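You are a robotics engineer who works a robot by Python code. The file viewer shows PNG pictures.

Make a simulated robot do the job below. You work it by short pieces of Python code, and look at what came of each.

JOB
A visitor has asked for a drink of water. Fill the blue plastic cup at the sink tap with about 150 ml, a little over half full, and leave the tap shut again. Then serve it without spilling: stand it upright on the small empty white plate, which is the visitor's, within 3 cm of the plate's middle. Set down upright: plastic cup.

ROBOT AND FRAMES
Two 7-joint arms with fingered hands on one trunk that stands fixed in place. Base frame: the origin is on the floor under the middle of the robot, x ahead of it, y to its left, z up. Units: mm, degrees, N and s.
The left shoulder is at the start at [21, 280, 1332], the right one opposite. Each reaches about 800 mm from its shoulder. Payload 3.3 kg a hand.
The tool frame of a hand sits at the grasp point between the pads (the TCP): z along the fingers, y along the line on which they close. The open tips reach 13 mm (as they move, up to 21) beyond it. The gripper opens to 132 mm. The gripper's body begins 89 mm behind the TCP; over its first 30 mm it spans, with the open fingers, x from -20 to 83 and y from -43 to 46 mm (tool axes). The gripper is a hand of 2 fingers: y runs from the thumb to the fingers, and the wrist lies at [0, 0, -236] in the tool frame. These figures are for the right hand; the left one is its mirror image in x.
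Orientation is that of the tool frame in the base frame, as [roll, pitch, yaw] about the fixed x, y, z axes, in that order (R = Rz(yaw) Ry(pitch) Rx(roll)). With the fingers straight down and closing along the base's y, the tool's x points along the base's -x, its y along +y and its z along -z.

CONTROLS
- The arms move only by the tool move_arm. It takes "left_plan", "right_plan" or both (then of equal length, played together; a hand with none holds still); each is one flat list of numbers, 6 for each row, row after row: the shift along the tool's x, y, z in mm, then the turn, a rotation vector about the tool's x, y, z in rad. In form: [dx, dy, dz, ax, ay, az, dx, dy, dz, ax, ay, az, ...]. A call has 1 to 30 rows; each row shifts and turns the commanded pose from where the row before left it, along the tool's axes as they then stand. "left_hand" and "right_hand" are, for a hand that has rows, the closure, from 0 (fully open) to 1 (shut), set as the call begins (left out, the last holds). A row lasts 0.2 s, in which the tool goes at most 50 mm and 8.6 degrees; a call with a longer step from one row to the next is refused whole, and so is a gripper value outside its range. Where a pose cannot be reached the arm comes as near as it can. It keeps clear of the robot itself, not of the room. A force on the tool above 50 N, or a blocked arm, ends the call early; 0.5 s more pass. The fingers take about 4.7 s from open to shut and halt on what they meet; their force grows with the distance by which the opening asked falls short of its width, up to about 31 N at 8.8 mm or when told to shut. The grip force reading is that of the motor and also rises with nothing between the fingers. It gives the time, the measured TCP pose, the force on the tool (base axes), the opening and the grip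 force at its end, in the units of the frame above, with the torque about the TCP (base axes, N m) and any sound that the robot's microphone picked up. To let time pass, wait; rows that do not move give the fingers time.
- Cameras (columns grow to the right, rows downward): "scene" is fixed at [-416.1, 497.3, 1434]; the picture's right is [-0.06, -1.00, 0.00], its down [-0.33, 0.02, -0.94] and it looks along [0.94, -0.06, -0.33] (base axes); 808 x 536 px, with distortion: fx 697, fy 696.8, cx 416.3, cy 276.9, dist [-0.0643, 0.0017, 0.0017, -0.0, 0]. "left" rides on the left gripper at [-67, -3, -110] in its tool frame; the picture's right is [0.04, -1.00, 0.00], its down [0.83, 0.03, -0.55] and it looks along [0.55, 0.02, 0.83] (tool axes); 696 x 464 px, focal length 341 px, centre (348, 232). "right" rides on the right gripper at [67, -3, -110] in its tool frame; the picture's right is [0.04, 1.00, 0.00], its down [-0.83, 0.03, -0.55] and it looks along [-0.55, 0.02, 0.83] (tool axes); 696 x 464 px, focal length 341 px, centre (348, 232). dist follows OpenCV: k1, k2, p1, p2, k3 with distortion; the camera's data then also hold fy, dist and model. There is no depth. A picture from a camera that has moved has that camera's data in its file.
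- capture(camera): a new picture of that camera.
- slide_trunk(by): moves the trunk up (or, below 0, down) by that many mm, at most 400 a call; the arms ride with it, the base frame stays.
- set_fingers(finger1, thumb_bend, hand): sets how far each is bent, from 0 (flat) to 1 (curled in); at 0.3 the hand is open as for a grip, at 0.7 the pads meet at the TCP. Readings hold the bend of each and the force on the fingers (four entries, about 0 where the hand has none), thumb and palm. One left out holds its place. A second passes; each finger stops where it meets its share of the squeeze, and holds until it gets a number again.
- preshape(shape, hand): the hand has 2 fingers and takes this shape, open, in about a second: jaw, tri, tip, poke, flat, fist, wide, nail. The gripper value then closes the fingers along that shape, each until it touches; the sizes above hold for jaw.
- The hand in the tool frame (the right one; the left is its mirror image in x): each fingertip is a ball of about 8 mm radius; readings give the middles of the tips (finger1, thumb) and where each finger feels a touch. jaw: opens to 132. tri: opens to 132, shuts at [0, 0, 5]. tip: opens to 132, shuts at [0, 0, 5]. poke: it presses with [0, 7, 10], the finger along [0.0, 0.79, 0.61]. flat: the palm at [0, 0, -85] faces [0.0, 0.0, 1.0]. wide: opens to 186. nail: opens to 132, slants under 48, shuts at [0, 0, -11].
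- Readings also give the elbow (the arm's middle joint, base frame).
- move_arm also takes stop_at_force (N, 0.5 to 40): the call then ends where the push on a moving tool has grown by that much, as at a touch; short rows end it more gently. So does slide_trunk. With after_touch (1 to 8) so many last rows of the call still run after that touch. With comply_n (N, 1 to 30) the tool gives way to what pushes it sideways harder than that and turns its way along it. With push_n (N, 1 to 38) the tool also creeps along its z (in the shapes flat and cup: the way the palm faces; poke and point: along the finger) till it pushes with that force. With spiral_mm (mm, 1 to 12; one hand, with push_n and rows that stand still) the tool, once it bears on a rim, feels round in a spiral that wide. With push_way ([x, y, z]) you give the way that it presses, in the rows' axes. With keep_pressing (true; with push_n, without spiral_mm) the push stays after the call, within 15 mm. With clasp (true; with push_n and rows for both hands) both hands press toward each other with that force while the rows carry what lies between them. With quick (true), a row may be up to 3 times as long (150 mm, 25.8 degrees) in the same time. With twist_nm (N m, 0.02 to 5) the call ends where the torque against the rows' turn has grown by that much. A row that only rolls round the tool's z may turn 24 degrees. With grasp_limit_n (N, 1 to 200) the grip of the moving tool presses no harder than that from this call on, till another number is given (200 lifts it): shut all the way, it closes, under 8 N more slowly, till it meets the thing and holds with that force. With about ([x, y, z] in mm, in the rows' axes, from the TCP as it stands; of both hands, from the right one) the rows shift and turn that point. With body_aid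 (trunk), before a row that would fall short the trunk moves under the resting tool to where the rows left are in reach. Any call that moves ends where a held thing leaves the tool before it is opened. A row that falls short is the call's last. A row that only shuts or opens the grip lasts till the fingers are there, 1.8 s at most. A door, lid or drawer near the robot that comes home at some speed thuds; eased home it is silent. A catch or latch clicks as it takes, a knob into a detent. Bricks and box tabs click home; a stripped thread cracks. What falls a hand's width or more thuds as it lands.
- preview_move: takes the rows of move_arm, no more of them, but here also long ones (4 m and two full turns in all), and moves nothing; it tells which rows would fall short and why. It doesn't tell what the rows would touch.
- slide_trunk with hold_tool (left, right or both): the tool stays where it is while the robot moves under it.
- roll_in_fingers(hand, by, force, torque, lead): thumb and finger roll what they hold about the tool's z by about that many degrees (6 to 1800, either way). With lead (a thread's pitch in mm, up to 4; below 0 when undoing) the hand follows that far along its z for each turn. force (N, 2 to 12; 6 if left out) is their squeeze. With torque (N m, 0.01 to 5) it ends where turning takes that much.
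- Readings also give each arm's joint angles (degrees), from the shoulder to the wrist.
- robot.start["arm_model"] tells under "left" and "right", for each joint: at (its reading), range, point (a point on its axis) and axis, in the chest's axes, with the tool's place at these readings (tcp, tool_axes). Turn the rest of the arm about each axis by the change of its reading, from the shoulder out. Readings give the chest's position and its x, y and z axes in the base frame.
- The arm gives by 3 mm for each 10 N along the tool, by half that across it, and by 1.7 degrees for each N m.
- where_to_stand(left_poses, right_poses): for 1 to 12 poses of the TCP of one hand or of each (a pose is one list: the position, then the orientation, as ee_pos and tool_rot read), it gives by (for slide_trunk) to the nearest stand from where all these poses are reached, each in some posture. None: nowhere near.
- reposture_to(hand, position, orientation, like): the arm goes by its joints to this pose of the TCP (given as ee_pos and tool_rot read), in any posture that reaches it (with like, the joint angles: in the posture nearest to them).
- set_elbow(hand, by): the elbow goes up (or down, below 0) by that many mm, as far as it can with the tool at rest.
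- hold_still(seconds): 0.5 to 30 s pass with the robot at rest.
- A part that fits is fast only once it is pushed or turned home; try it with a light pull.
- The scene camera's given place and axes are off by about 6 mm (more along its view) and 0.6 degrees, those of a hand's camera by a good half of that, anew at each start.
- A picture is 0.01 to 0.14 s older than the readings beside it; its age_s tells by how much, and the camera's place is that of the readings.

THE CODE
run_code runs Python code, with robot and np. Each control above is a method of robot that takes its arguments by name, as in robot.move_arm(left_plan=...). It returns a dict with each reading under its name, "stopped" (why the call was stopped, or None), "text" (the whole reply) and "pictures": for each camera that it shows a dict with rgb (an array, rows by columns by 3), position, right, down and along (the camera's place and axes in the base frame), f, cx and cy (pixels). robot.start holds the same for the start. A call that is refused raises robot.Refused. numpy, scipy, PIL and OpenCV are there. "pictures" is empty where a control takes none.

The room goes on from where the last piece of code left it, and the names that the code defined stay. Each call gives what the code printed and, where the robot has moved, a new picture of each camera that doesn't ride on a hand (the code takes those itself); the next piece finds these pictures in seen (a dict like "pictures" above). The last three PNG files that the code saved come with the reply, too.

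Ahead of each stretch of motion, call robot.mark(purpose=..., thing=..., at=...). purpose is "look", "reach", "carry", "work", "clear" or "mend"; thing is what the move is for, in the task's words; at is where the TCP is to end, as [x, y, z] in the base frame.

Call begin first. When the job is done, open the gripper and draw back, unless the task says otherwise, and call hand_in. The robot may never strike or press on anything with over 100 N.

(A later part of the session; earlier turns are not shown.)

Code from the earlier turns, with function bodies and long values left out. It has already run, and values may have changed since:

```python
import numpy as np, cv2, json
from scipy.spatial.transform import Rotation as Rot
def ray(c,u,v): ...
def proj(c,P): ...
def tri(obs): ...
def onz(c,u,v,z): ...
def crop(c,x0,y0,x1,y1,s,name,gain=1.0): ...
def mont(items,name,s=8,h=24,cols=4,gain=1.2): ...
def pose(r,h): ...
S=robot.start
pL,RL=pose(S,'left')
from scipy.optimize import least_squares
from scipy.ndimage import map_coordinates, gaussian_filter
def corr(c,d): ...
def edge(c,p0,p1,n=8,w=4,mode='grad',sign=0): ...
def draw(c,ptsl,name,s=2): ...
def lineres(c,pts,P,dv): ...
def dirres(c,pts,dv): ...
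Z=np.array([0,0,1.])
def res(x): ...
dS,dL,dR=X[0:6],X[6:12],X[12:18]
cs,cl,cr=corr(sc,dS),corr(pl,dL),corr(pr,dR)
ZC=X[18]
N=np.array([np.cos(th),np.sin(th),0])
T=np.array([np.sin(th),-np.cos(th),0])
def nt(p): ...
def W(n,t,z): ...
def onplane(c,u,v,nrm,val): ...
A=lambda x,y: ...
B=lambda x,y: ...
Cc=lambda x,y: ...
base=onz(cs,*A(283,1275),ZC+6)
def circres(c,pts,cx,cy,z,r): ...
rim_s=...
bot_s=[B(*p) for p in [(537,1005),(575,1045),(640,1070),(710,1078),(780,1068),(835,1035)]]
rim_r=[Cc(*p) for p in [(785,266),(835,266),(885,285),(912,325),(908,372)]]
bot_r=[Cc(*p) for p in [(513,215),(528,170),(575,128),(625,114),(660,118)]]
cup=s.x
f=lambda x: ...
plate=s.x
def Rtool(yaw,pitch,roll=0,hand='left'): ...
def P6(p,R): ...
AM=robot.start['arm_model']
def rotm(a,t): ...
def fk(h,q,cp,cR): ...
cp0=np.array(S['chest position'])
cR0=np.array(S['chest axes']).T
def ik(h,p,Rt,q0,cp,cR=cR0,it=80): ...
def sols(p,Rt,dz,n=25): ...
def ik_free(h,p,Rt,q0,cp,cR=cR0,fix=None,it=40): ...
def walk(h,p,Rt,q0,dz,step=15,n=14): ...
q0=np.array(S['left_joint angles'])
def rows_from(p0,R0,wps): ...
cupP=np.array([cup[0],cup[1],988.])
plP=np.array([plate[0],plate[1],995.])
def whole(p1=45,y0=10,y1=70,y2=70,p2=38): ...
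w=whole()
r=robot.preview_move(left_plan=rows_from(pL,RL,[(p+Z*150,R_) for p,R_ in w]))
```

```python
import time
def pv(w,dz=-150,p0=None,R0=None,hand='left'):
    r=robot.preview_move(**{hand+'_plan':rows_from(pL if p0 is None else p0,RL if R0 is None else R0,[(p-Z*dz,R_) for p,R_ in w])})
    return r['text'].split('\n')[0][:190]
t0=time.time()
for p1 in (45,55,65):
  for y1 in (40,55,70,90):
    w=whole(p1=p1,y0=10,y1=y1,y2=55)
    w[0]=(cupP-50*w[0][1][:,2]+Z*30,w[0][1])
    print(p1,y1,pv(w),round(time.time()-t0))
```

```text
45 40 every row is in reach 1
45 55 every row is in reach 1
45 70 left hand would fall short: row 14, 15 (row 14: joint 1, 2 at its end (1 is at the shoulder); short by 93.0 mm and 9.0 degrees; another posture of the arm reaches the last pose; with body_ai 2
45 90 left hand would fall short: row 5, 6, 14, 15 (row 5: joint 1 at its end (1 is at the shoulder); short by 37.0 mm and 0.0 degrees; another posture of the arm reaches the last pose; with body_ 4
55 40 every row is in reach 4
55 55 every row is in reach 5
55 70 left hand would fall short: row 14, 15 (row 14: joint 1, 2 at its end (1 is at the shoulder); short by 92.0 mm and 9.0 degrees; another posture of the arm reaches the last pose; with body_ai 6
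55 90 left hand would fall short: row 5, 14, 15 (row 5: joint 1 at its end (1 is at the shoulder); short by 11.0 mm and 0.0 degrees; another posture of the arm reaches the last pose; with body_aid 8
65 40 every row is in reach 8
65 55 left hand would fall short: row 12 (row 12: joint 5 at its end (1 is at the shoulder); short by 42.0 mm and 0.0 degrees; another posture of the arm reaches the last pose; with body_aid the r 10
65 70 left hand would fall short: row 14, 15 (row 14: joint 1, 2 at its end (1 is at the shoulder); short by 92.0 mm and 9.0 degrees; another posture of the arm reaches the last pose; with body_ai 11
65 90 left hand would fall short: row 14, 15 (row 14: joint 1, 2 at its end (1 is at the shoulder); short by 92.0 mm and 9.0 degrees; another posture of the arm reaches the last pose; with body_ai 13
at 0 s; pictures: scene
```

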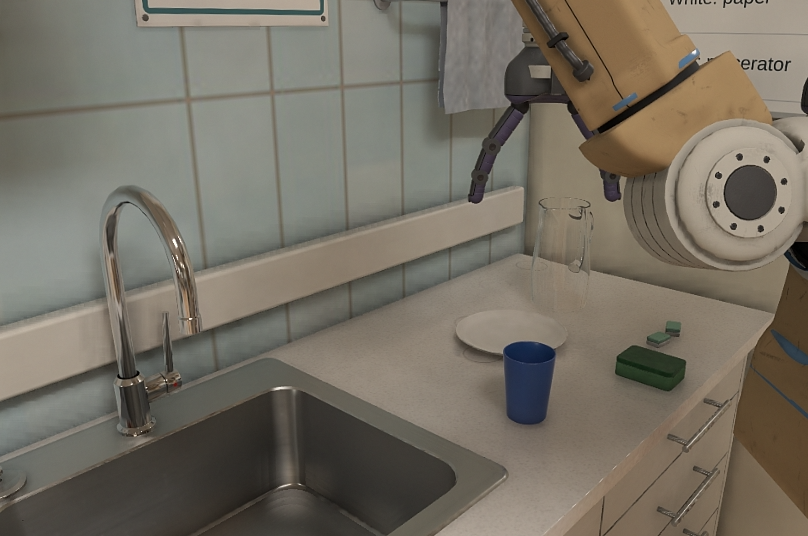

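```python
from scipy.interpolate import PchipInterpolator
last=robot.start
def path(p0,R0,wps,n,ease=True):
    P=np.array([p0]+[w[0] for w in wps],float)
    V=np.array([np.zeros(3)]+[Rot.from_matrix(w[1]@R0.T).as_rotvec() for w in wps])
    d=np.maximum(np.linalg.norm(np.diff(P,axis=0),axis=1),np.linalg.norm(np.diff(V,axis=0),axis=1)*200)+1e-6
    s=np.r_[0,np.cumsum(d)]/d.sum()
    a=np.arange(1,n+1)/n
    if ease:
        tt=np.linspace(0,1,1001);v=np.sin(np.pi/2*np.clip(np.minimum(tt,1-tt)/0.3,0,1))**1.3;c=np.cumsum(v);a=np.interp(a,tt,c/c[-1])
    Pi=PchipInterpolator(s,P)(a);Vi=PchipInterpolator(s,V)(a)
    return [(p,Rot.from_rotvec(v).as_matrix()@R0) for p,v in zip(Pi,Vi)]
def rep(r,h='left'):
    print('t',r['time_s'],'stopped',r['stopped'])
    for k in ('ee_pos','tool_rot','ft_force','torque','width','finger_force','fingertips','joint angles','elbow'): print(' ',k,r[h+'_'+k])
    print('  nt',nt(np.array(r[h+'_ee_pos'])),'chest',r['chest position'])
    for k in r:
        if k not in robot.start: print('  *',k,r[k])
def go(wps,n,h='left',ease=True,quiet=False,**kw):
    global last
    p0,R0=pose(last,h)
    rows=rows_from(p0,R0,path(p0,R0,wps,n,ease))
    last=robot.move_arm(**{h+'_plan':rows},**kw)
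    if not quiet: rep(last,h)
    return last
def cap(nm):
    c=robot.capture(camera=nm)['pictures'][nm]
    return corr(c,{'left':dL,'right':dR,'scene':dS}[nm])
def circ(x,y,z,r,n=36):
    a=np.linspace(0,2*np.pi,n,endpoint=False);return np.c_[x+r*np.cos(a),y+r*np.sin(a),np.full(n,z)]
Ra=Rtool(8,45)
pre=cupP-50*Ra[:,2]+Z*25
robot.mark(purpose='reach',thing='blue plastic cup',at=[float(v) for v in cupP])
last=robot.slide_trunk(by=-150);rep(last)
print(last['chest axes'])
p0,R0=pose(last,'left')
chk=pv(path(p0,R0,[(pre,Ra)],10),0,p0,R0);print(chk)
if chk.startswith('every'):
    go([(pre,Ra)],10,left_hand=0.22)
    l1=cap('left')
    draw(l1,[proj(l1,circ(cup[0],cup[1],cup[2],cup[3]))-.5,proj(l1,circ(cup[0],cup[1],ZC+3,cup[4]-1.5))-.5],'a.png')
```

```text
t 2.4 stopped None
  ee_pos [313.4, 325.7, 1123.1]
  tool_rot [-179.9, 0.0, 180.0]
  ft_force [0.5, 0.0, -0.2]
  torque [0.0, -0.02, 0.03]
  width 131.8
  finger_force 0.2
  fingertips [[-0.2, 74.5, 5.5], [0.5, -74.8, 5.2]]
  joint angles [-12.4, 146.5, 38.5, 113.8, -71.0, 52.9, -119.3]
  elbow [110.0, 425.8, 1418.5]
  nt [ 451.9   -8.6 1123.1] chest [9.0, 1.8, 1180.0]
[[0.9995, -0.0001, -0.032], [0.0, 1.0, -0.0018], [0.032, 0.0018, 0.9995]]
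every row is in reach
t 5.4 stopped None
  ee_pos [430.6, 289.3, 1047.5]
  tool_rot [179.6, 44.8, -172.4]
  ft_force [0.0, 0.0, 0.0]
  torque [-0.02, 0.01, -0.03]
  width 102.1
  finger_force 0.0
  fingertips [[-0.4, 60.5, 4.2], [-0.4, -59.2, 4.4]]
  joint angles [-34.7, 146.0, 52.2, 142.0, -68.5, -18.9, -72.2]
  elbow [191.2, 428.0, 1376.2]
  nt [ 509.   100.  1047.5] chest [9.3, 1.5, 1179.9]
  * left joints allow a turn about the tool's z of [100.0, -240.0]
at 5 s; pictures: scene, a.png
```

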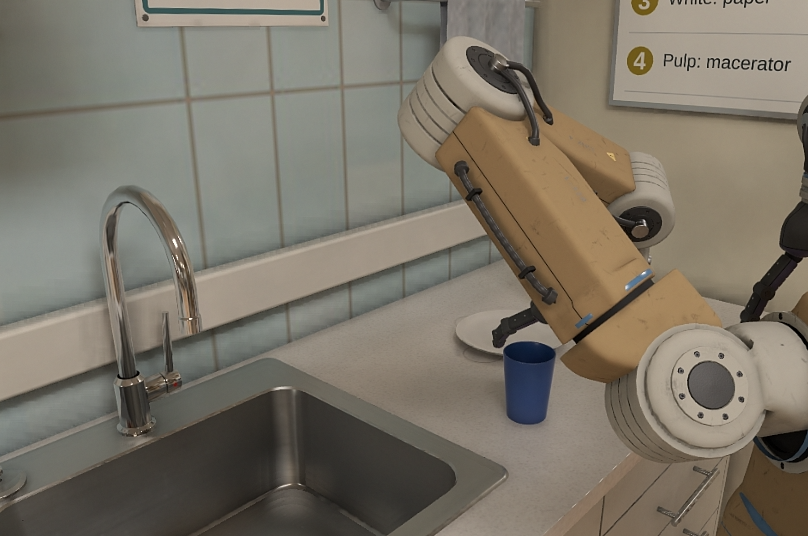

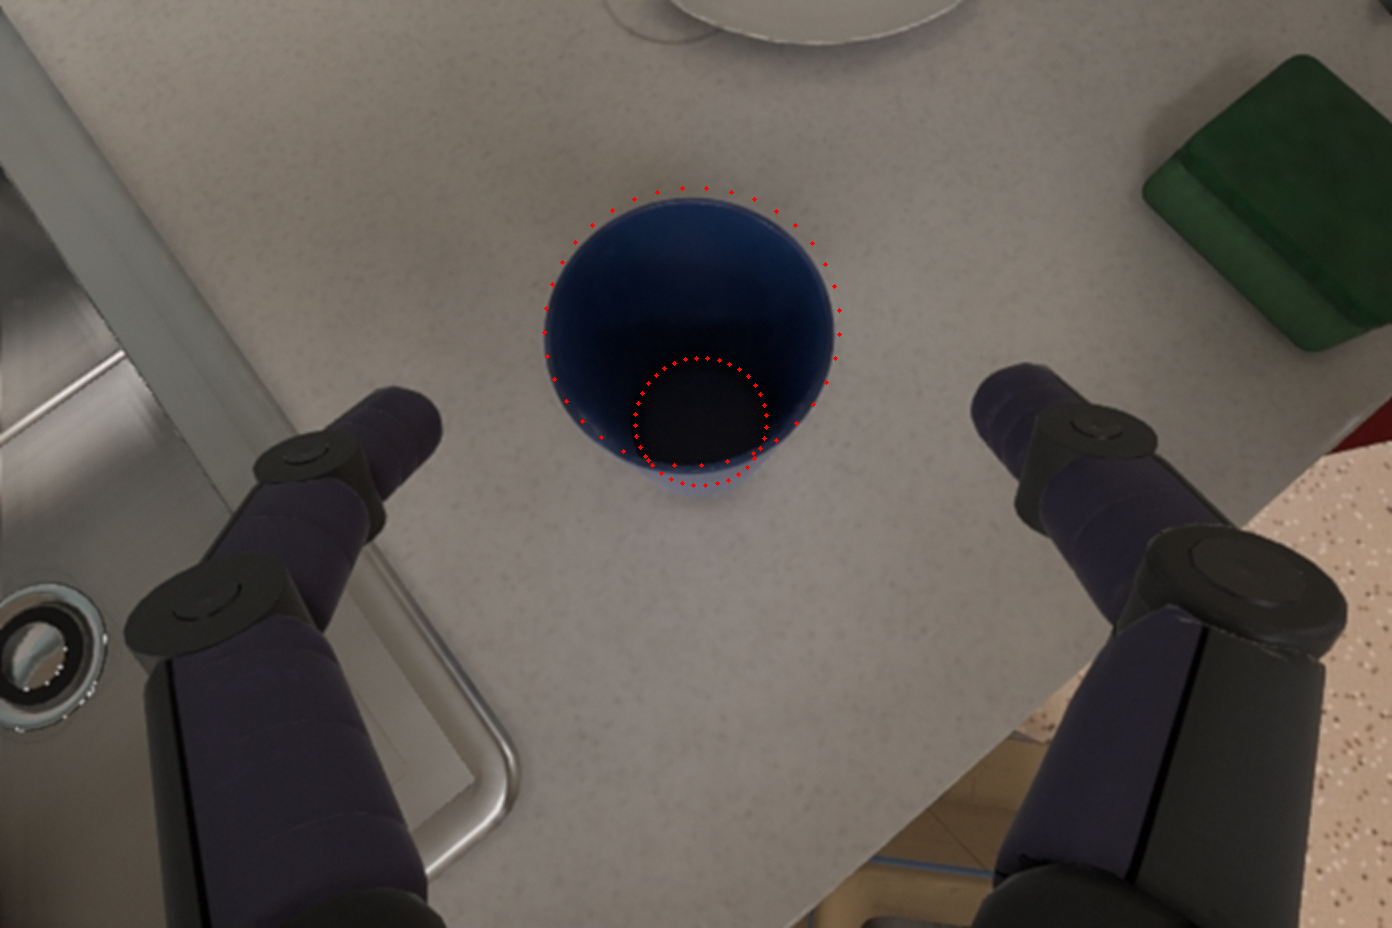

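```python
def blue(c):
    g=gaussian_filter(c['rgb'].astype(float),(0.7,0.7,0));return g
def rimpts(c,x,y,z,r,w=8,angs=None):
    g=blue(c)[...,0];ctr=proj(c,[x,y,z])[0]-.5;out=[]
    for q in proj(c,circ(x,y,z,r))-.5:
        d=(q-ctr)/np.linalg.norm(q-ctr);s=np.arange(-w,w,0.1)
        pr_=map_coordinates(g,[q[1]+s*d[1],q[0]+s*d[0]],order=3,mode='nearest')
        out.append(q+s[np.argmax(np.gradient(pr_))]*d+.5)
    return np.array(out)
rp=rimpts(l1,*cup[:4])
f=lambda x:np.r_[circres(l1,rp,*x[:4]),.3*circres(cs,rim_s,x[0],x[1],x[2],x[3]),.3*circres(cr,rim_r,x[0],x[1],x[2],x[3]),.3*circres(cs,bot_s,x[0],x[1],x[5],x[4]),.3*circres(cr,bot_r,x[0],x[1],x[5],x[4])]
s=least_squares(f,np.r_[cup,ZC],loss='soft_l1');print(s.x,s.fun)
cup2=s.x
p,e=tri([(l1,260,387),(cl,331.8,55.5),(cr,591.3,122),(cs,508.2,473.3)]);print('corner',p,e)
p,e=tri([(l1,19,328),(cl,123,58.5)]);print('drain',p,nt(p),e)
crop(l1,260,85,430,255,6,'a.png',3)
# spout swivel fit from the arc's centre line
arc=[A(*p) for p in [(238,1010),(215,830),(182,620),(152,420),(146,300),(165,200),(205,138),(245,118),(305,138),(380,203),(445,300),(495,420),(528,580),(548,730),(556,805)]]
def spout_pts(x):
    a,r,zt,zo,db=x;d=-N*np.cos(a)+T*np.sin(a);b=np.r_[base[:2],0]+T*db
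    ph=np.linspace(0,np.pi,200)
    return np.vstack([b+Z*np.linspace(990,zt,150)[:,None],b+d*(r-r*np.cos(ph))[:,None]+Z*(zt+r*np.sin(ph))[:,None],b+d*2*r+Z*np.linspace(zt,zo,60)[:,None]])
for a in (-20,-10,-5,0,5,10,20,30):
    def f(x):
        q=proj(cs,spout_pts([np.radians(a),*x]));o=[]
        for p in arc[:-1]:
            i=min(np.argmin(np.linalg.norm(q-p,axis=1)),len(q)-3);t=q[i+2]-q[i];t/=np.linalg.norm(t);o.append(t[0]*(p[1]-q[i][1])-t[1]*(p[0]-q[i][0]))
        return np.r_[o,q[-1]-arc[-1]]
    s=least_squares(f,[95,1165,1114,0],diff_step=None);print(a,s.x,round(s.cost,1),nt(spout_pts([np.radians(a),*s.x])[-1]))
```

```text
[ 463.6  296.8 1011.6   36.2   27.7  912.1] [ 0.2  0.1  0.1  0.  -0.  -0.  -0.1 -0.1 -0.1 -0.1 -0.1 -0.1 -0.1 -0.   0.  -0.   0.1  0.2  0.3  0.3  0.3  0.1  0.2 -0.2 -0.1 -0.2 -0.2 -0.2 -0.2
 -0.1 -0.1 -0.  -0.  -0.   0.   0.1  0.3 -0.   0.4  0.7  0.5  0.2 -0.  -0.2  0.1  0.5  0.5  0.1 -0.2 -0.4 -0.5 -0.5 -0.4  0.2  0.1  0.  -0.  -0.1
 -0.1  0.5  0.2 -0.1 -0.3 -0.4]
corner [328.7 347.2 909.5] [0.6, 1.5, 1.7, 1.1]
drain [317.5 709.4 735.9] [ 726.2 -277.   735.9] [1.5, 1.5]
-20 [ 286.5 1104.2 1277.3   11.3] 572.2 [ 393.4 -461.4 1277.3]
-10 [ 147.4 1127.8 1161.2    2.2] 66.0 [ 641.4 -325.7 1161.2]
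-5 [ 114.2 1152.2 1132.5    1.6] 14.3 [ 704.3 -295.1 1132.5]
0 [  94.1 1166.6 1114.5    1.2] 1.4 [ 743.7 -275.5 1114.5]
5 [  80.5 1176.  1101.8    1. ] 5.3 [ 771.3 -261.7 1101.8]
10 [  70.7 1182.8 1092.2    0.9] 15.6 [ 792.4 -251.2 1092.2]
20 [  58.1 1191.2 1078.3    0.9] 39.8 [ 822.6 -236.1 1078.3]
30 [  50.6 1195.7 1068.4    0.9] 62.2 [ 844.1 -225.2 1068.4]
at 5 s; pictures: a.png
```

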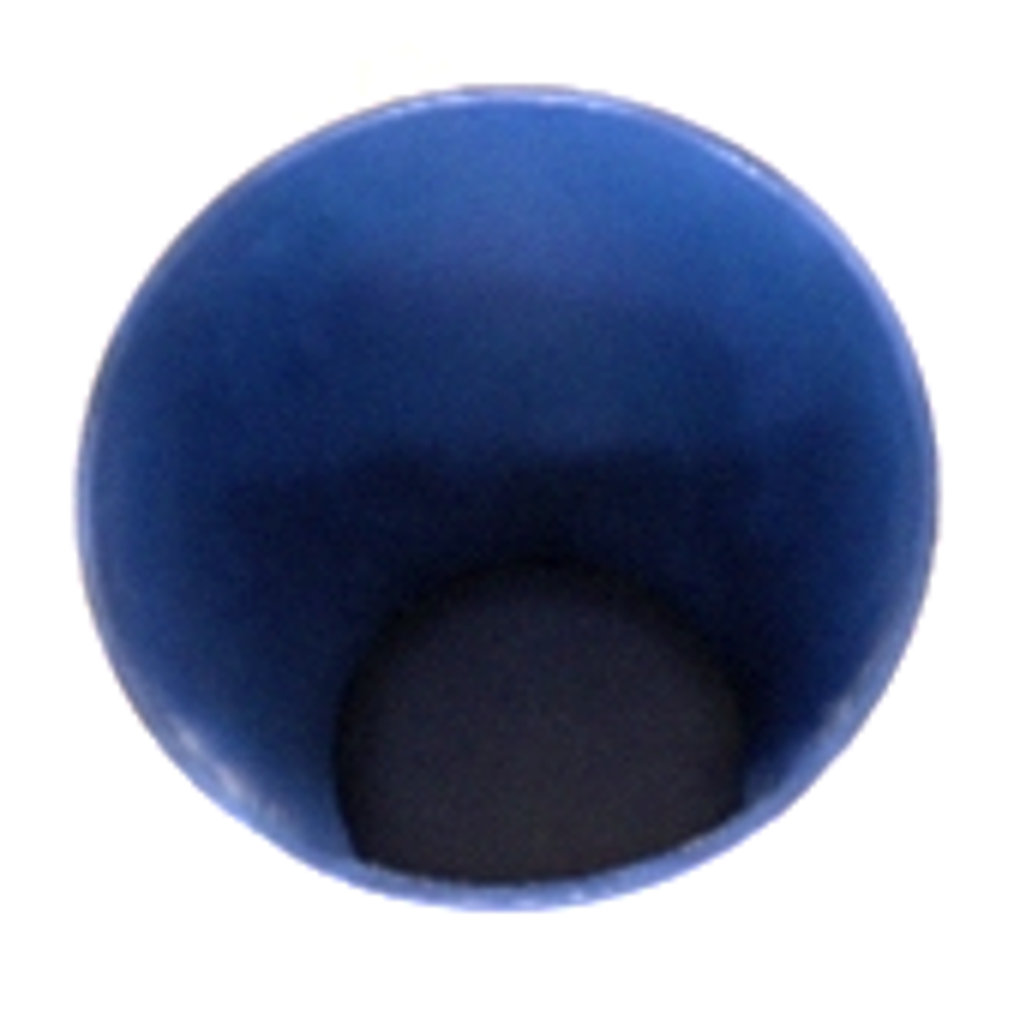

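```python
gP=np.array([cup2[0],cup2[1],987.])-3.5*Ra[:,2]
robot.mark(purpose='reach',thing='blue plastic cup',at=[float(v) for v in gP])
go([(gP,Ra)],6,left_hand=0.32)
l2=cap('left')
rp=rimpts(l2,*cup2[:4])
s=least_squares(lambda x:circres(l2,rp,x[0],x[1],x[2],36.2),cup2[:3],loss='soft_l1');print('cup from here',s.x,np.abs(s.fun).max())
draw(l2,[rp-.5],'a.png')
if np.linalg.norm(s.x[:2]-cup2[:2])<3.5:
    last=robot.move_arm(left_plan=[0]*6,left_hand=1.0,grasp_limit_n=10);rep(last)
    print(last['text'])
    l3=cap('left');draw(l3,[rp-.5],'b.png')
```

```text
t 7.1 stopped None
  ee_pos [460.6, 297.3, 991.3]
  tool_rot [179.9, 45.2, -172.3]
  ft_force [0.1, 0.0, 0.2]
  torque [0.01, 0.04, -0.01]
  width 88.0
  finger_force 0.1
  fingertips [[-0.2, 52.4, 6.0], [0.4, -52.7, 4.6]]
  joint angles [-50.0, 143.6, 51.4, 134.9, -67.4, -32.5, -79.4]
  elbow [230.8, 434.6, 1317.8]
  nt [535.9 115.6 991.3] chest [9.1, 1.9, 1181.8]
  * left joints allow a turn about the tool's z of [90.0, -250.0]
cup from here [ 463.5  296.  1012. ] 1.3340495996935928
t 9.0 stopped None
  ee_pos [460.5, 297.5, 990.9]
  tool_rot [179.9, 45.0, -171.8]
  ft_force [-0.2, 0.8, -0.2]
  torque [0.0, -0.03, 0.01]
  width 62.9
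  finger_force 10.0
  fingertips [[0.8, 38.6, 5.2], [-0.1, -42.0, 3.8]]
  joint angles [-50.0, 144.1, 51.3, 134.8, -67.6, -32.3, -78.4]
  elbow [230.1, 433.3, 1323.1]
  nt [536.  115.4 990.9] chest [9.1, 1.9, 1181.7]
  * left_mean force [-0.01, 0.05, -0.14]
  * left_touch [[-0.1, 33.2, 4.1], [-1.6, -36.4, 3.8]]
  * right_mean force [0.1, -0.12, -0.09]
  * left joints allow a turn about the tool's z of [90.0, -250.0]
time_s: 9.0
left_ee_pos: [460.5, 297.5, 990.9]
left_tool_rot: [179.9, 45.0, -171.8]
left_ft_force: [-0.2, 0.8, -0.2]
left_mean force: [-0.01, 0.05, -0.14]
left_torque: [0.0, -0.03, 0.01]
left_width: 62.9
left_finger_force: 10.0
left_shape: jaw
left_bend: [0.52, 0.5]
left_finger forces: [9.4, 0.1, 0.1, 0.0, 9.5, 0.0]
left_fingertips: [[0.8, 38.6, 5.2], [-0.1, -42.0, 3.8]]
left_touch: [[-0.1, 33.2, 4.1], [-1.6, -36.4, 3.8]]
left_joint angles: [-50.0, 144.1, 51.3, 134.8, -67.6, -32.3, -78.4]
left_elbow: [230.1, 433.3, 1323.1]
right_ee_pos: [282.9, 19.5, 1115.3]
right_tool_rot: [-179.9, -0.1, 180.0]
right_ft_force: [0.2, -0.5, -0.6]
right_mean force: [0.1, -0.12, -0.09]
right_torque: [0.02, 0.01, -0.03]
right_width: 131.8
right_finger_force: 0.1
right_shape: jaw
right_bend: [0.3, 0.3]
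right_finger forces: [0.1, 0.1, 0.0, 0.0, 0.0, 0.0]
right_fingertips: [[0.0, 73.6, 4.7], [-0.4, -74.1, 4.9]]
right_joint angles: [141.2, -13.2, -92.9, 79.9, -83.5, 49.9, 94.8]
right_elbow: [206.1, -186.3, 1390.4]
left joints allow a turn about the tool's z of: [90.0, -250.0]
trunk travel left (down, up): [-463.0, 298.0]
chest position: [9.1, 1.9, 1181.7]
chest axes: [[0.9995, 0.0, -0.0324], [0.0, 1.0, -0.0016], [0.0324, 0.0016, 0.9995]]
at 9 s; pictures: scene, a.png, b.png
```

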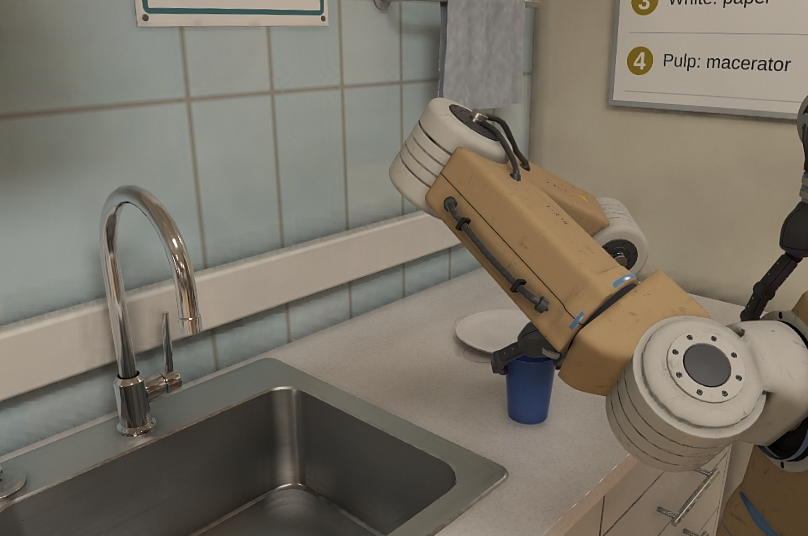

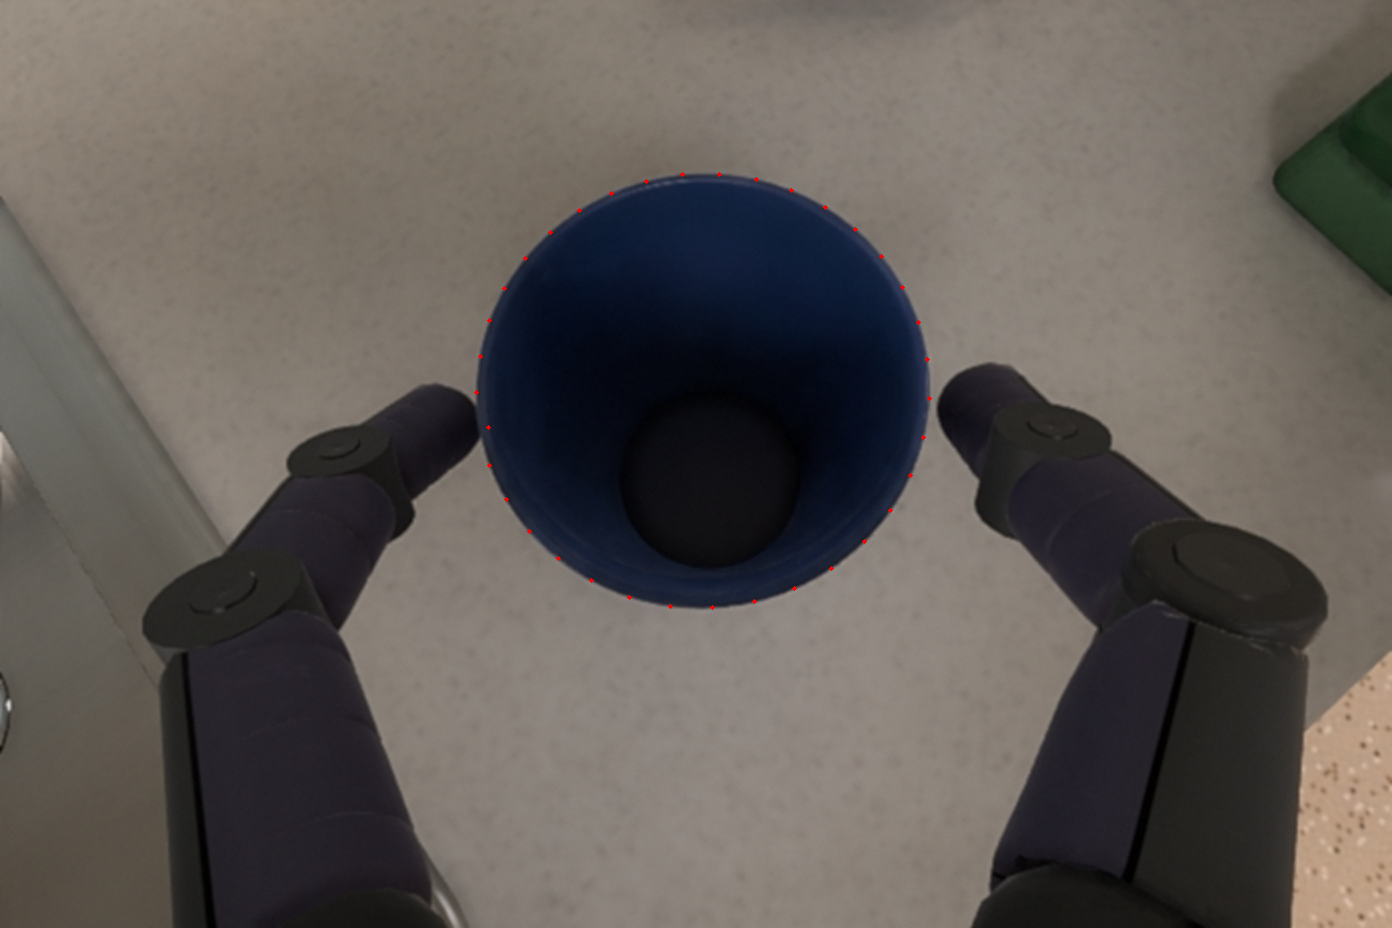

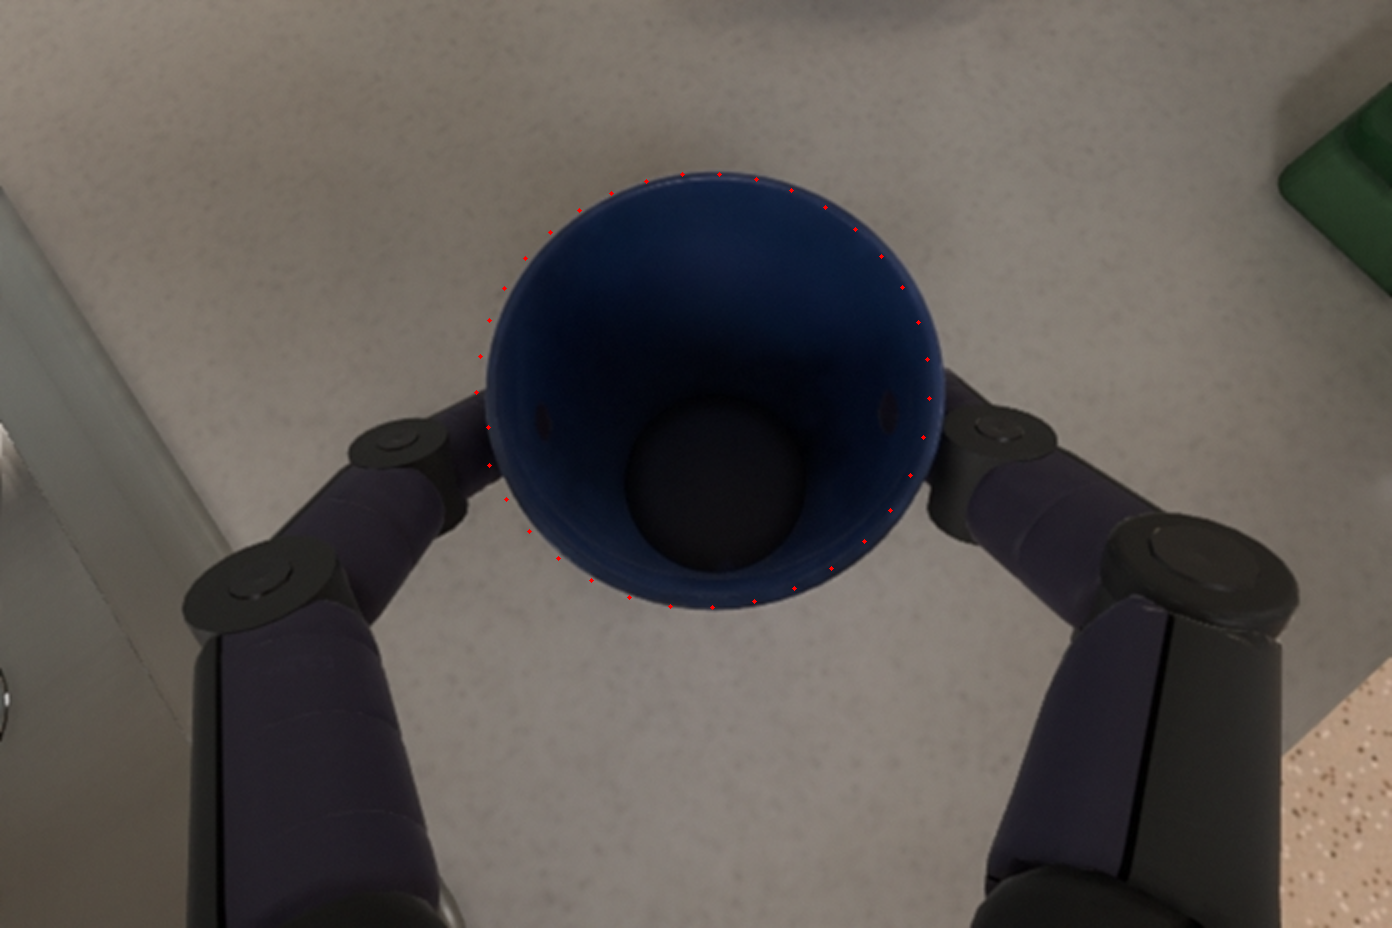

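```python
pg,Rg=pose(last,'left')
rp=rimpts(l3,*cup2[:4],w=12)
s=least_squares(lambda x:circres(l3,rp,x[0],x[1],x[2],36.2),cup2[:3],loss='cauchy',f_scale=.3);print(s.x)
rimT=Rg.T@(s.x-pg);print(rimT)
def carry_wps(y1):
    Rb=Rtool(y1,45);end=W(741,-276,735+101+14)-Rb@rimT
    return [(pg+Z*30-T*12+N*8,Rtool(10,45)),(W(625,10,1032),Rtool(8+(y1-8)*.35,45)),(W(690,-98,1008),Rtool(8+(y1-8)*.65,45)),(W(720,-172,930),Rtool(8+(y1-8)*.85,45)),(end+Z*26+T*22-N*2,Rb),(end,Rb)]
for y1 in (35,40,45,50,55):
    w=carry_wps(y1);pp=path(pg,Rg,w,19)
    rest=whole(p1=45,y1=y1,y2=55)[4:]
    print(y1,pv(pp+rest,0,pg,Rg))
for p,R_ in path(pg,Rg,carry_wps(45),19): print(nt(p),nt(p+R_@[-75,0,-110]),nt(p+R_@[0,0,-236]))
```

```text
[ 463.   295.1 1011.4]
[-16.   -2.7 -13. ]
35 left hand would fall short: row 29, 30 (row 29: joint 1, 2 at its end (1 is at the shoulder); short by 80.0 mm and 9.0 degrees; another posture of the arm reaches the last pose; with body_ai
40 left hand would fall short: row 29, 30 (row 29: joint 1, 2 at its end (1 is at the shoulder); short by 80.0 mm and 9.0 degrees; another posture of the arm reaches the last pose; with body_ai
45 left hand would fall short: row 29, 30 (row 29: joint 1, 2 at its end (1 is at the shoulder); short by 80.0 mm and 9.0 degrees; another posture of the arm reaches the last pose; with body_ai
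50 left hand would fall short: row 29, 30 (row 29: joint 1, 2 at its end (1 is at the shoulder); short by 80.0 mm and 9.0 degrees; another posture of the arm reaches the last pose; with body_ai
55 left hand would fall short: row 29, 30 (row 29: joint 1, 2 at its end (1 is at the shoulder); short by 80.0 mm and 9.0 degrees; another posture of the arm reaches the last pose; with body_ai
[536.5 114.5 994.4] [ 516.5   99.8 1125.2] [ 402.4   15.1 1161.3]
[ 538.8  110.7 1007.8] [ 518.8   96.2 1138.6] [ 403.8   12.6 1174.7]
[ 545.   102.  1021.5] [ 524.7   87.9 1152.3] [ 408.     6.7 1188.3]
[ 559.8   84.4 1026.2] [ 539.    71.1 1157. ] [ 419.2   -5.5 1193.1]
[ 584.6   56.7 1029.9] [ 563.1   44.6 1160.7] [ 439.2  -25.1 1196.8]
[ 613.    24.5 1031.8] [ 590.7   13.7 1162.6] [ 462.6  -47.9 1198.7]
[ 637.1   -6.1 1031.2] [ 614.2  -15.5 1162. ] [ 482.6  -69.4 1198.1]
[ 658.4  -39.4 1026. ] [ 635.   -47.4 1156.8] [ 500.5  -93.3 1192.8]
[ 677.1  -72.9 1017.1] [ 653.2  -79.5 1147.9] [ 516.2 -117.4 1183.9]
[ 692.3 -102.7 1005.7] [ 668.2 -108.  1136.6] [ 529.4 -138.8 1172.6]
[ 704.2 -128.4  982.9] [ 679.8 -132.6 1113.7] [ 539.7 -156.7 1149.8]
[ 713.6 -152.9  951.8] [ 689.1 -156.  1082.6] [ 548.1 -174.  1118.7]
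[ 722.  -178.8  923.6] [ 697.4 -180.9 1054.4] [ 555.8 -193.3 1090.5]
[ 728.8 -207.3  899.2] [ 704.1 -208.4 1030. ] [ 562.1 -214.7 1066.1]
[ 733.6 -234.3  876.6] [ 708.9 -234.6 1007.4] [ 566.8 -236.3 1043.5]
[ 736.7 -255.6  856.6] [ 712.  -255.6  987.4] [ 569.8 -255.6 1023.5]
[ 738.2 -269.5  840.9] [ 713.5 -269.5  971.7] [ 571.3 -269.5 1007.8]
[ 738.7 -276.8  831.8] [ 714.  -276.8  962.7] [ 571.9 -276.8  998.7]
[ 738.8 -278.7  829.5] [ 714.1 -278.7  960.3] [ 572.  -278.7  996.3]
at 9 s; pictures: scene
```

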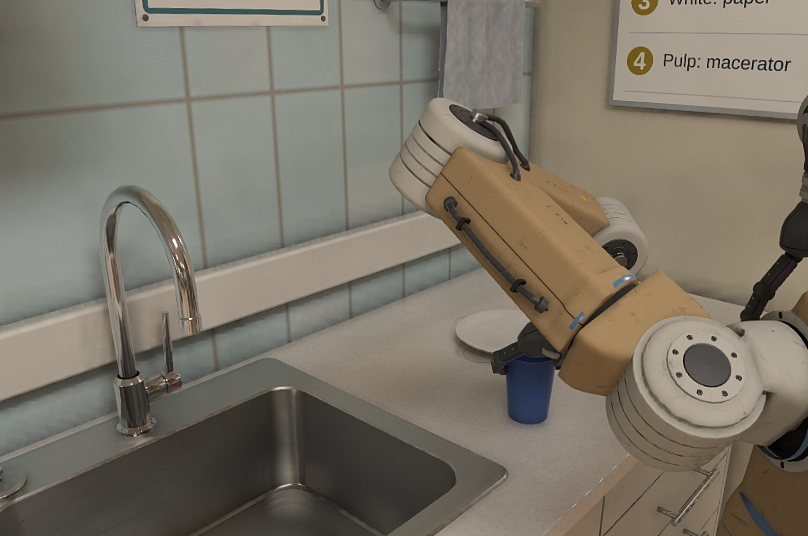

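```python
def carry2(y1,n2,t2,z2):
    Rb=Rtool(y1,45);end=W(741,-276,735+101+14)-Rb@rimT
    return [(pg+Z*30-T*14+N*4,Rtool(10,45)),(W((540+n2)/2+15,-30,1028),Rtool(8+(y1-8)*.45,45)),(W(n2,t2,z2),Rtool(8+(y1-8)*.9,45)),(end+Z*45+T*4-N*22,Rb),(end,Rb)]
for (n2,t2,z2) in [(630,-200,985),(630,-250,985),(650,-220,950),(610,-240,940)]:
  for y1 in (30,40,48,55):
    pp=path(pg,Rg,carry2(y1,n2,t2,z2),19)
    rest=whole(p1=45,y1=y1,y2=55)[4:]
    print((n2,t2,z2),y1,pv(pp+rest,0,pg,Rg)[:75],'|',pv(pp+rest[-5:],0,pg,Rg)[:75])
```

```text
(630, -200, 985) 30 every row is in reach | every row is in reach
(630, -200, 985) 40 every row is in reach | every row is in reach
(630, -200, 985) 48 every row is in reach | left hand would fall short: row 21 (row 21: joint 5 at its end (1 is at the
(630, -200, 985) 55 left hand would fall short: row 29, 30 (row 29: joint 1, 2 at its end (1 is | left hand would fall short: row 23, 24 (row 23: joint 1, 2 at its end (1 is
(630, -250, 985) 30 every row is in reach | every row is in reach
(630, -250, 985) 40 every row is in reach | every row is in reach
(630, -250, 985) 48 every row is in reach | left hand would fall short: row 21 (row 21: joint 5 at its end (1 is at the
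(630, -250, 985) 55 left hand would fall short: row 10 (row 10: joint 2, 4 at its end (1 is at  | left hand would fall short: row 10, 21 (row 10: joint 2, 4 at its end (1 is
(650, -220, 950) 30 every row is in reach | every row is in reach
(650, -220, 950) 40 every row is in reach | every row is in reach
(650, -220, 950) 48 every row is in reach | left hand would fall short: row 21 (row 21: joint 5 at its end (1 is at the
(650, -220, 950) 55 every row is in reach | left hand would fall short: row 21 (row 21: joint 5 at its end (1 is at the
(610, -240, 940) 30 left hand would fall short: row 9, 10 (row 9: joint 2, 4 at its end (1 is a | left hand would fall short: row 9, 10, 21 (row 9: joint 2, 4 at its end (1 
(610, -240, 940) 40 left hand would fall short: row 8, 9, 10, 11, 12 (row 8: joint 2, 4 at its  | left hand would fall short: row 8, 9, 10, 11, 12, 21 (row 8: joint 2, 4 at 
(610, -240, 940) 48 left hand would fall short: row 8, 9, 10, 11, 12, 27 (row 8: joint 2, 4 at  | left hand would fall short: row 8, 9, 10, 11, 12, 21 (row 8: joint 2, 4 at 
(610, -240, 940) 55 left hand would fall short: row 8, 9, 10, 11, 12, 29, 30 (row 8: joint 2, 4 | left hand would fall short: row 8, 9, 10, 11, 12, 21 (row 8: joint 2, 4 at
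at 9 s; pictures: scene
```

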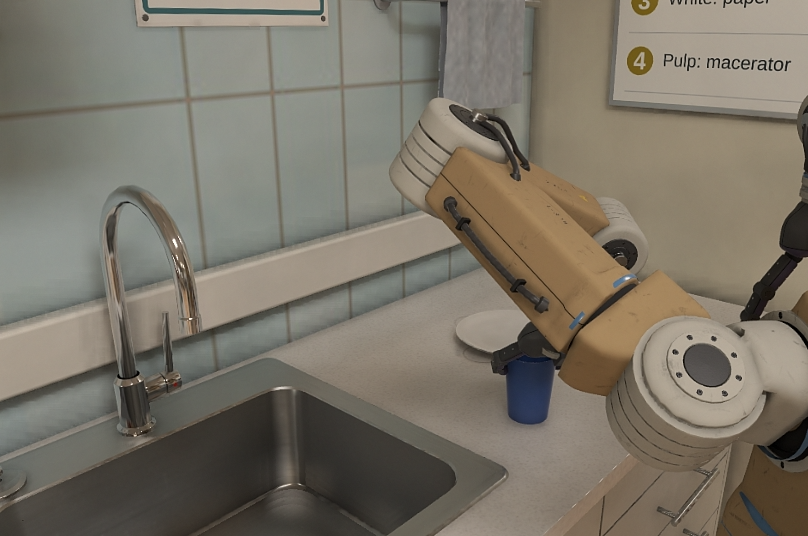

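```python
w=carry2(38,635,-225,975);pp=path(pg,Rg,w,20)
chk=pv(pp+whole(p1=45,y1=38,y2=55)[5:],0,pg,Rg);print(chk)
if chk.startswith('every'):
    robot.mark(purpose='carry',thing='blue plastic cup',at=[float(v) for v in w[-1][0]-Z*14])
    go(w,20)
    l4=cap('left');p,R_=pose(last,'left');c_=p+R_@rimT
    print(nt(c_))
    draw(l4,[proj(l4,circ(*c_,36.2))-.5,proj(l4,circ(317.5,709.4,735.9,42))-.5],'a.png')
```

```text
every row is in reach
t 13.5 stopped None
  ee_pos [325.4, 719.0, 826.7]
  tool_rot [-179.5, 44.7, -142.1]
  ft_force [0.7, -0.3, -0.8]
  torque [0.04, -0.02, 0.0]
  width 62.8
  finger_force 9.7
  fingertips [[0.8, 38.6, 5.2], [0.1, -41.8, 4.8]]
  joint angles [47.0, 99.7, -91.2, 96.5, -5.4, -22.2, -151.8]
  elbow [7.0, 575.6, 1194.7]
  nt [ 738.6 -278.2  826.7] chest [8.7, 3.2, 1180.4]
  * left_touch [[0.7, 33.1, 4.1], [-1.2, -36.0, 3.8]]
  * left joints allow a turn about the tool's z of [20.0, -330.0]
[ 740.5 -275.3  847.2]
at 13 s; pictures: scene, a.png
```

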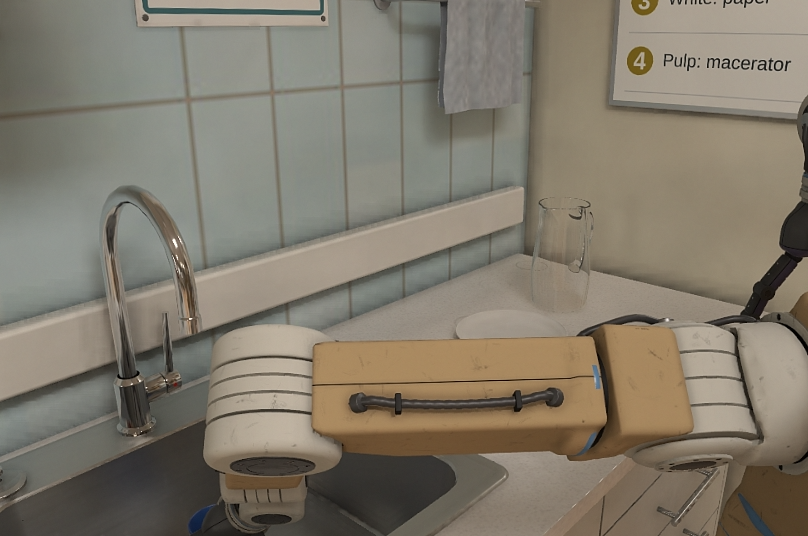

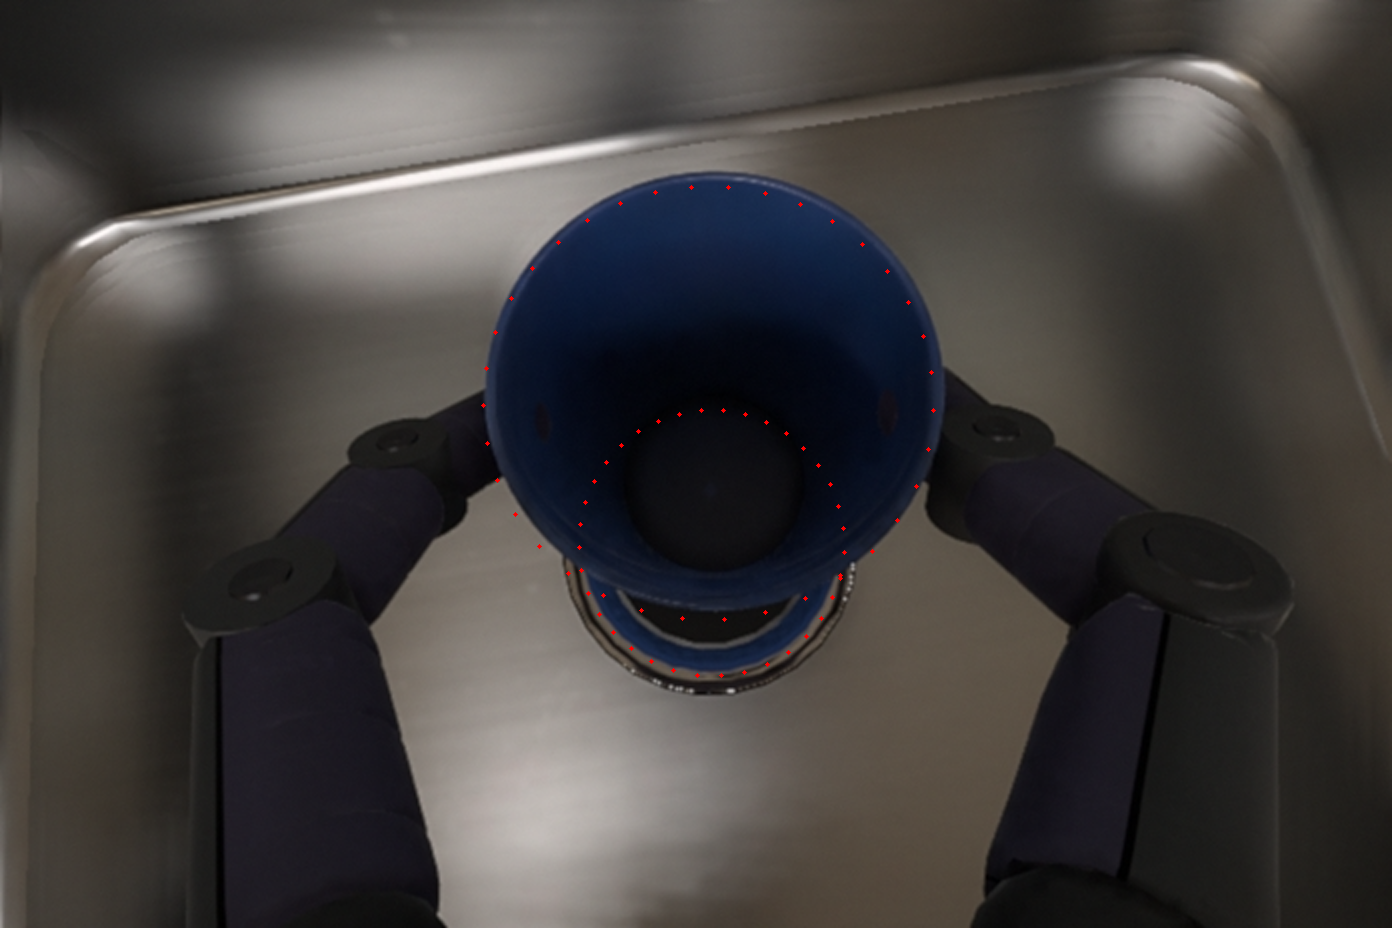

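```python
def shifts(steps,h='left',quiet=False,**kw):
    global last
    p0,R0=pose(last,h);rows=[]
    for d in steps: rows+=[float(v) for v in R0.T@np.array(d,float)]+[0,0,0]
    last=robot.move_arm(**{h+'_plan':rows},**kw)
    if not quiet: rep(last,h)
    return last
shifts([-Z*d for d in [3,3,2,2,1.5,1.5,1.5,1.5,1.5,1.5,1.5,1.5,1.5]],stop_at_force=2.0)
l5=cap('left');draw(l5,[],'a.png')
p,R_=pose(last,'left');c_=p+R_@rimT
rp=rimpts(l5,*c_,36.2,w=12)
s=least_squares(lambda x:circres(l5,rp,x[0],x[1],x[2],36.2),c_,loss='soft_l1',f_scale=.3);print(s.x,nt(s.x),s.fun)
```

```text
t 14.9 stopped stopped in row 5 (left hand): the force on the tool changed by as much as was asked; the commanded pose now lies on the row's line, as far along as the tool got
  ee_pos [327.3, 719.5, 820.4]
  tool_rot [-179.6, 44.7, -142.1]
  ft_force [-1.1, 0.2, 1.0]
  torque [0.0, 0.0, -0.02]
  width 62.8
  finger_force 9.9
  fingertips [[0.8, 38.6, 5.2], [0.1, -41.8, 4.8]]
  joint angles [46.2, 98.4, -91.9, 95.2, -3.9, -22.1, -151.8]
  elbow [13.3, 572.4, 1191.6]
  nt [ 740.3 -277.2  820.4] chest [8.6, 3.0, 1180.4]
  * left_touch [[0.0, 33.6, 3.6], [-1.1, -36.2, 3.4]]
  * left joints allow a turn about the tool's z of [20.0, -330.0]
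  * stopped in row 5 (left hand) the force on the tool changed by as much as was asked; the commanded pose now lies on the row's line, as far along as the tool got
[330.5 718.3 842. ] [ 741.7 -274.1  842. ] [ 0.1  0.1 -1.5  0.1  0.   0.  -0.  -0.  -0.1 -0.1 -0.1 -0.  -0.   1.4 -1.4 -1.3  0.1  0.2  0.9 -0.4  3.1 -0.4 -0.2  2.9 -2.1  1.2  0.2  0.2 -1.4
 -1.4 -1.6  0.1  0.1  0.1  0.1  0. ]
at 15 s; pictures: scene, a.png
```

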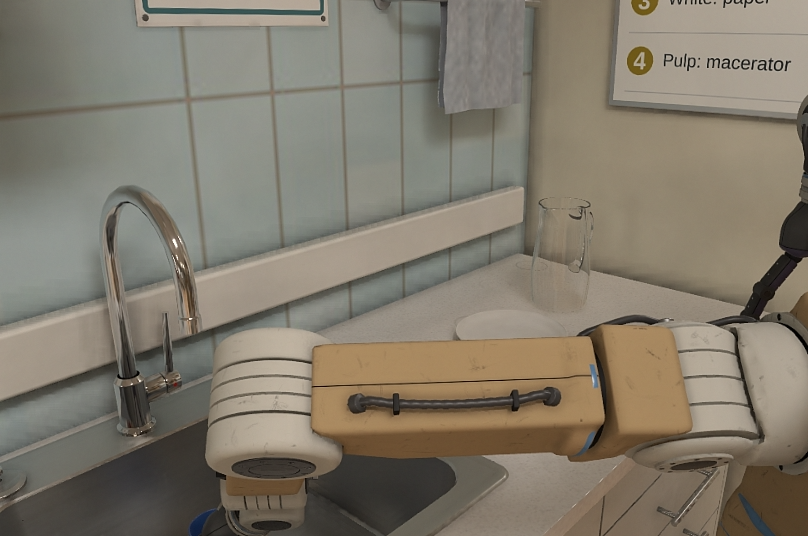

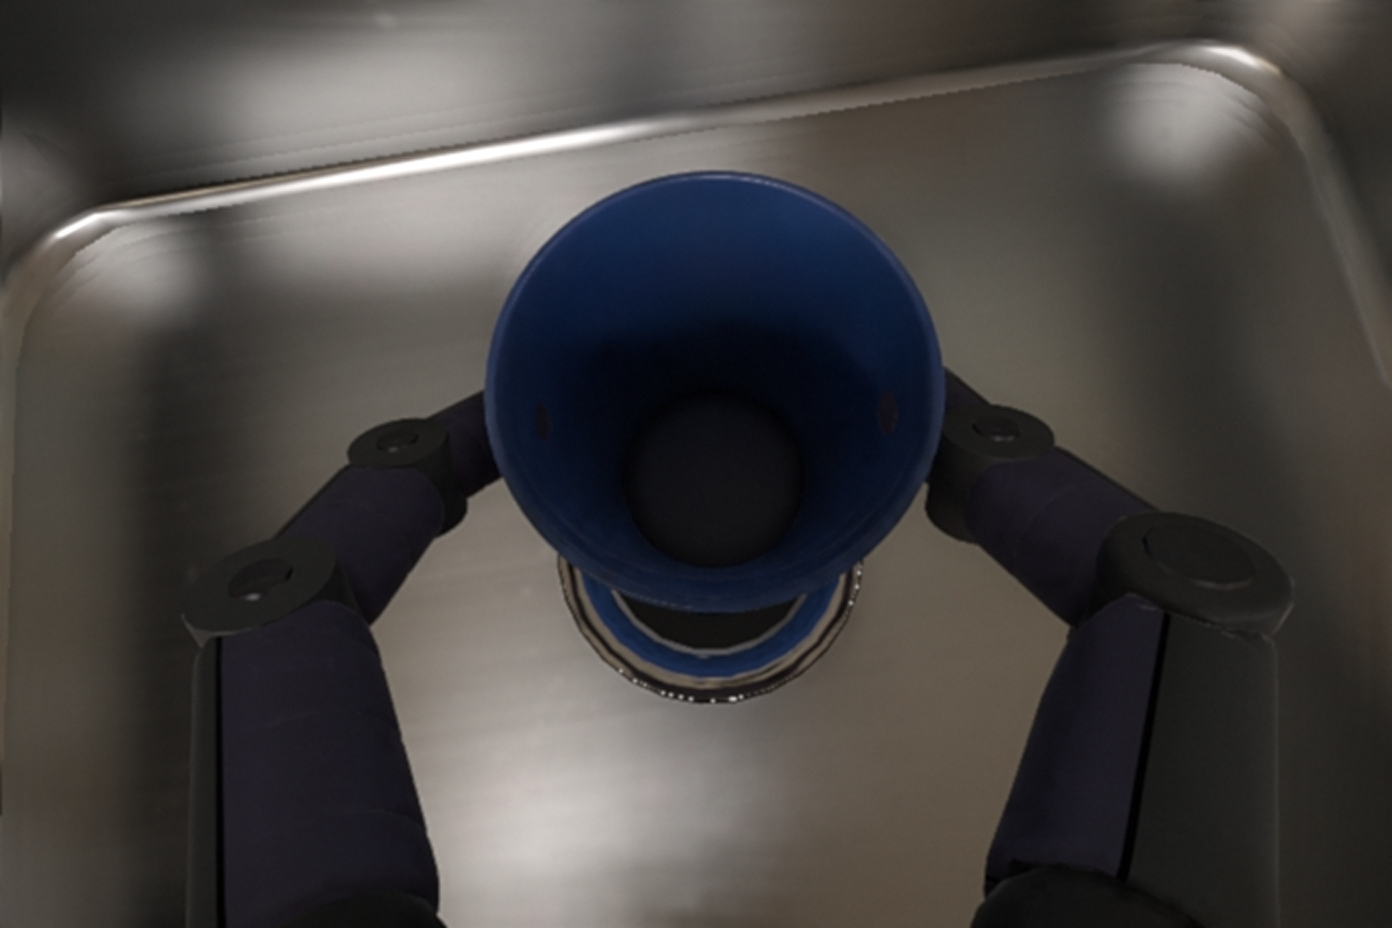

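```python
ps,Rs=pose(last,'left');cupS=s.x.copy()
Rl=Rtool(60,15);lv=W(932,-211.5,1048)
preL=lv-85*Rl[:,2]-Z*12
def tolever(a=0,b=0):
    return [(ps+Z*38-N*20+T*2,Rtool(38,44)),(W(735+a,-235,925),Rtool(42+b,38)),(W(785+a,-192,1005),Rtool(52+b/2,26)),(preL,Rl)]
sk=W(740,-277,820)
def back(y2=40,p2=38,y3=40):
    Rc=Rtool(y2,p2)
    return [(lv,Rl),(preL,Rl),(W(760,-200,980),Rtool(48,28)),(sk+Z*50-N*30,Rc),(sk,Rc),(W(740,-150,1010),Rtool(y3,p2)),(W(715,60,1040),Rtool(20,p2)),(plP+Z*45,Rtool(0,p2)),(plP,Rtool(0,p2))]
for a,b in [(0,0),(15,0),(0,6),(15,6)]:
    print(a,b,pv(path(ps,Rs,tolever(a,b),14)+back(),0,ps,Rs))
for p,R_ in path(ps,Rs,tolever(),14): print(nt(p),nt(p+R_@[-75,0,-110]),nt(p+R_@[0,0,-236]))
```

```text
0 0 every row is in reach
15 0 every row is in reach
0 6 every row is in reach
15 6 every row is in reach
[ 737.8 -277.5  823.6] [ 713.9 -281.2  954.5] [ 573.1 -299.7  991.2]
[ 730.  -278.   835.3] [ 705.4 -281.6  966.1] [ 564.4 -299.8 1002. ]
[ 721.2 -275.9  854.9] [ 694.7 -279.3  985.4] [ 553.2 -296.8 1019.3]
[ 719.2 -265.9  879.2] [ 689.2 -269.  1008.9] [ 546.6 -284.7 1039. ]
[ 725.8 -248.2  904.2] [ 690.4 -251.  1032.5] [ 546.3 -262.7 1056.8]
[ 736.7 -233.3  928.5] [ 695.4 -235.3 1055. ] [ 549.9 -242.2 1072.5]
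[ 749.9 -220.9  952.4] [ 701.7 -221.  1076.5] [ 555.4 -221.5 1086.1]
[ 764.7 -208.   975.8] [ 709.  -205.1 1096.7] [ 562.6 -197.8 1097.2]
[ 779.9 -195.9  997.8] [ 716.8 -189.2 1114.8] [ 571.2 -174.  1105.9]
[ 796.2 -187.1 1017.9] [ 726.4 -176.3 1130.7] [ 582.6 -154.  1112.5]
[ 817.8 -185.7 1035.7] [ 741.8 -170.3 1143.9] [ 600.5 -141.8 1116.7]
[ 837.5 -187.8 1048.8] [ 756.9 -168.5 1152.9] [ 618.2 -135.3 1118.5]
[ 849.5 -189.7 1056.1] [ 766.3 -167.9 1157.7] [ 629.4 -132.1 1119. ]
[ 852.7 -190.3 1058. ] [ 768.8 -167.8 1158.9] [ 632.5 -131.3 1119.1]
at 15 s; pictures: scene
```

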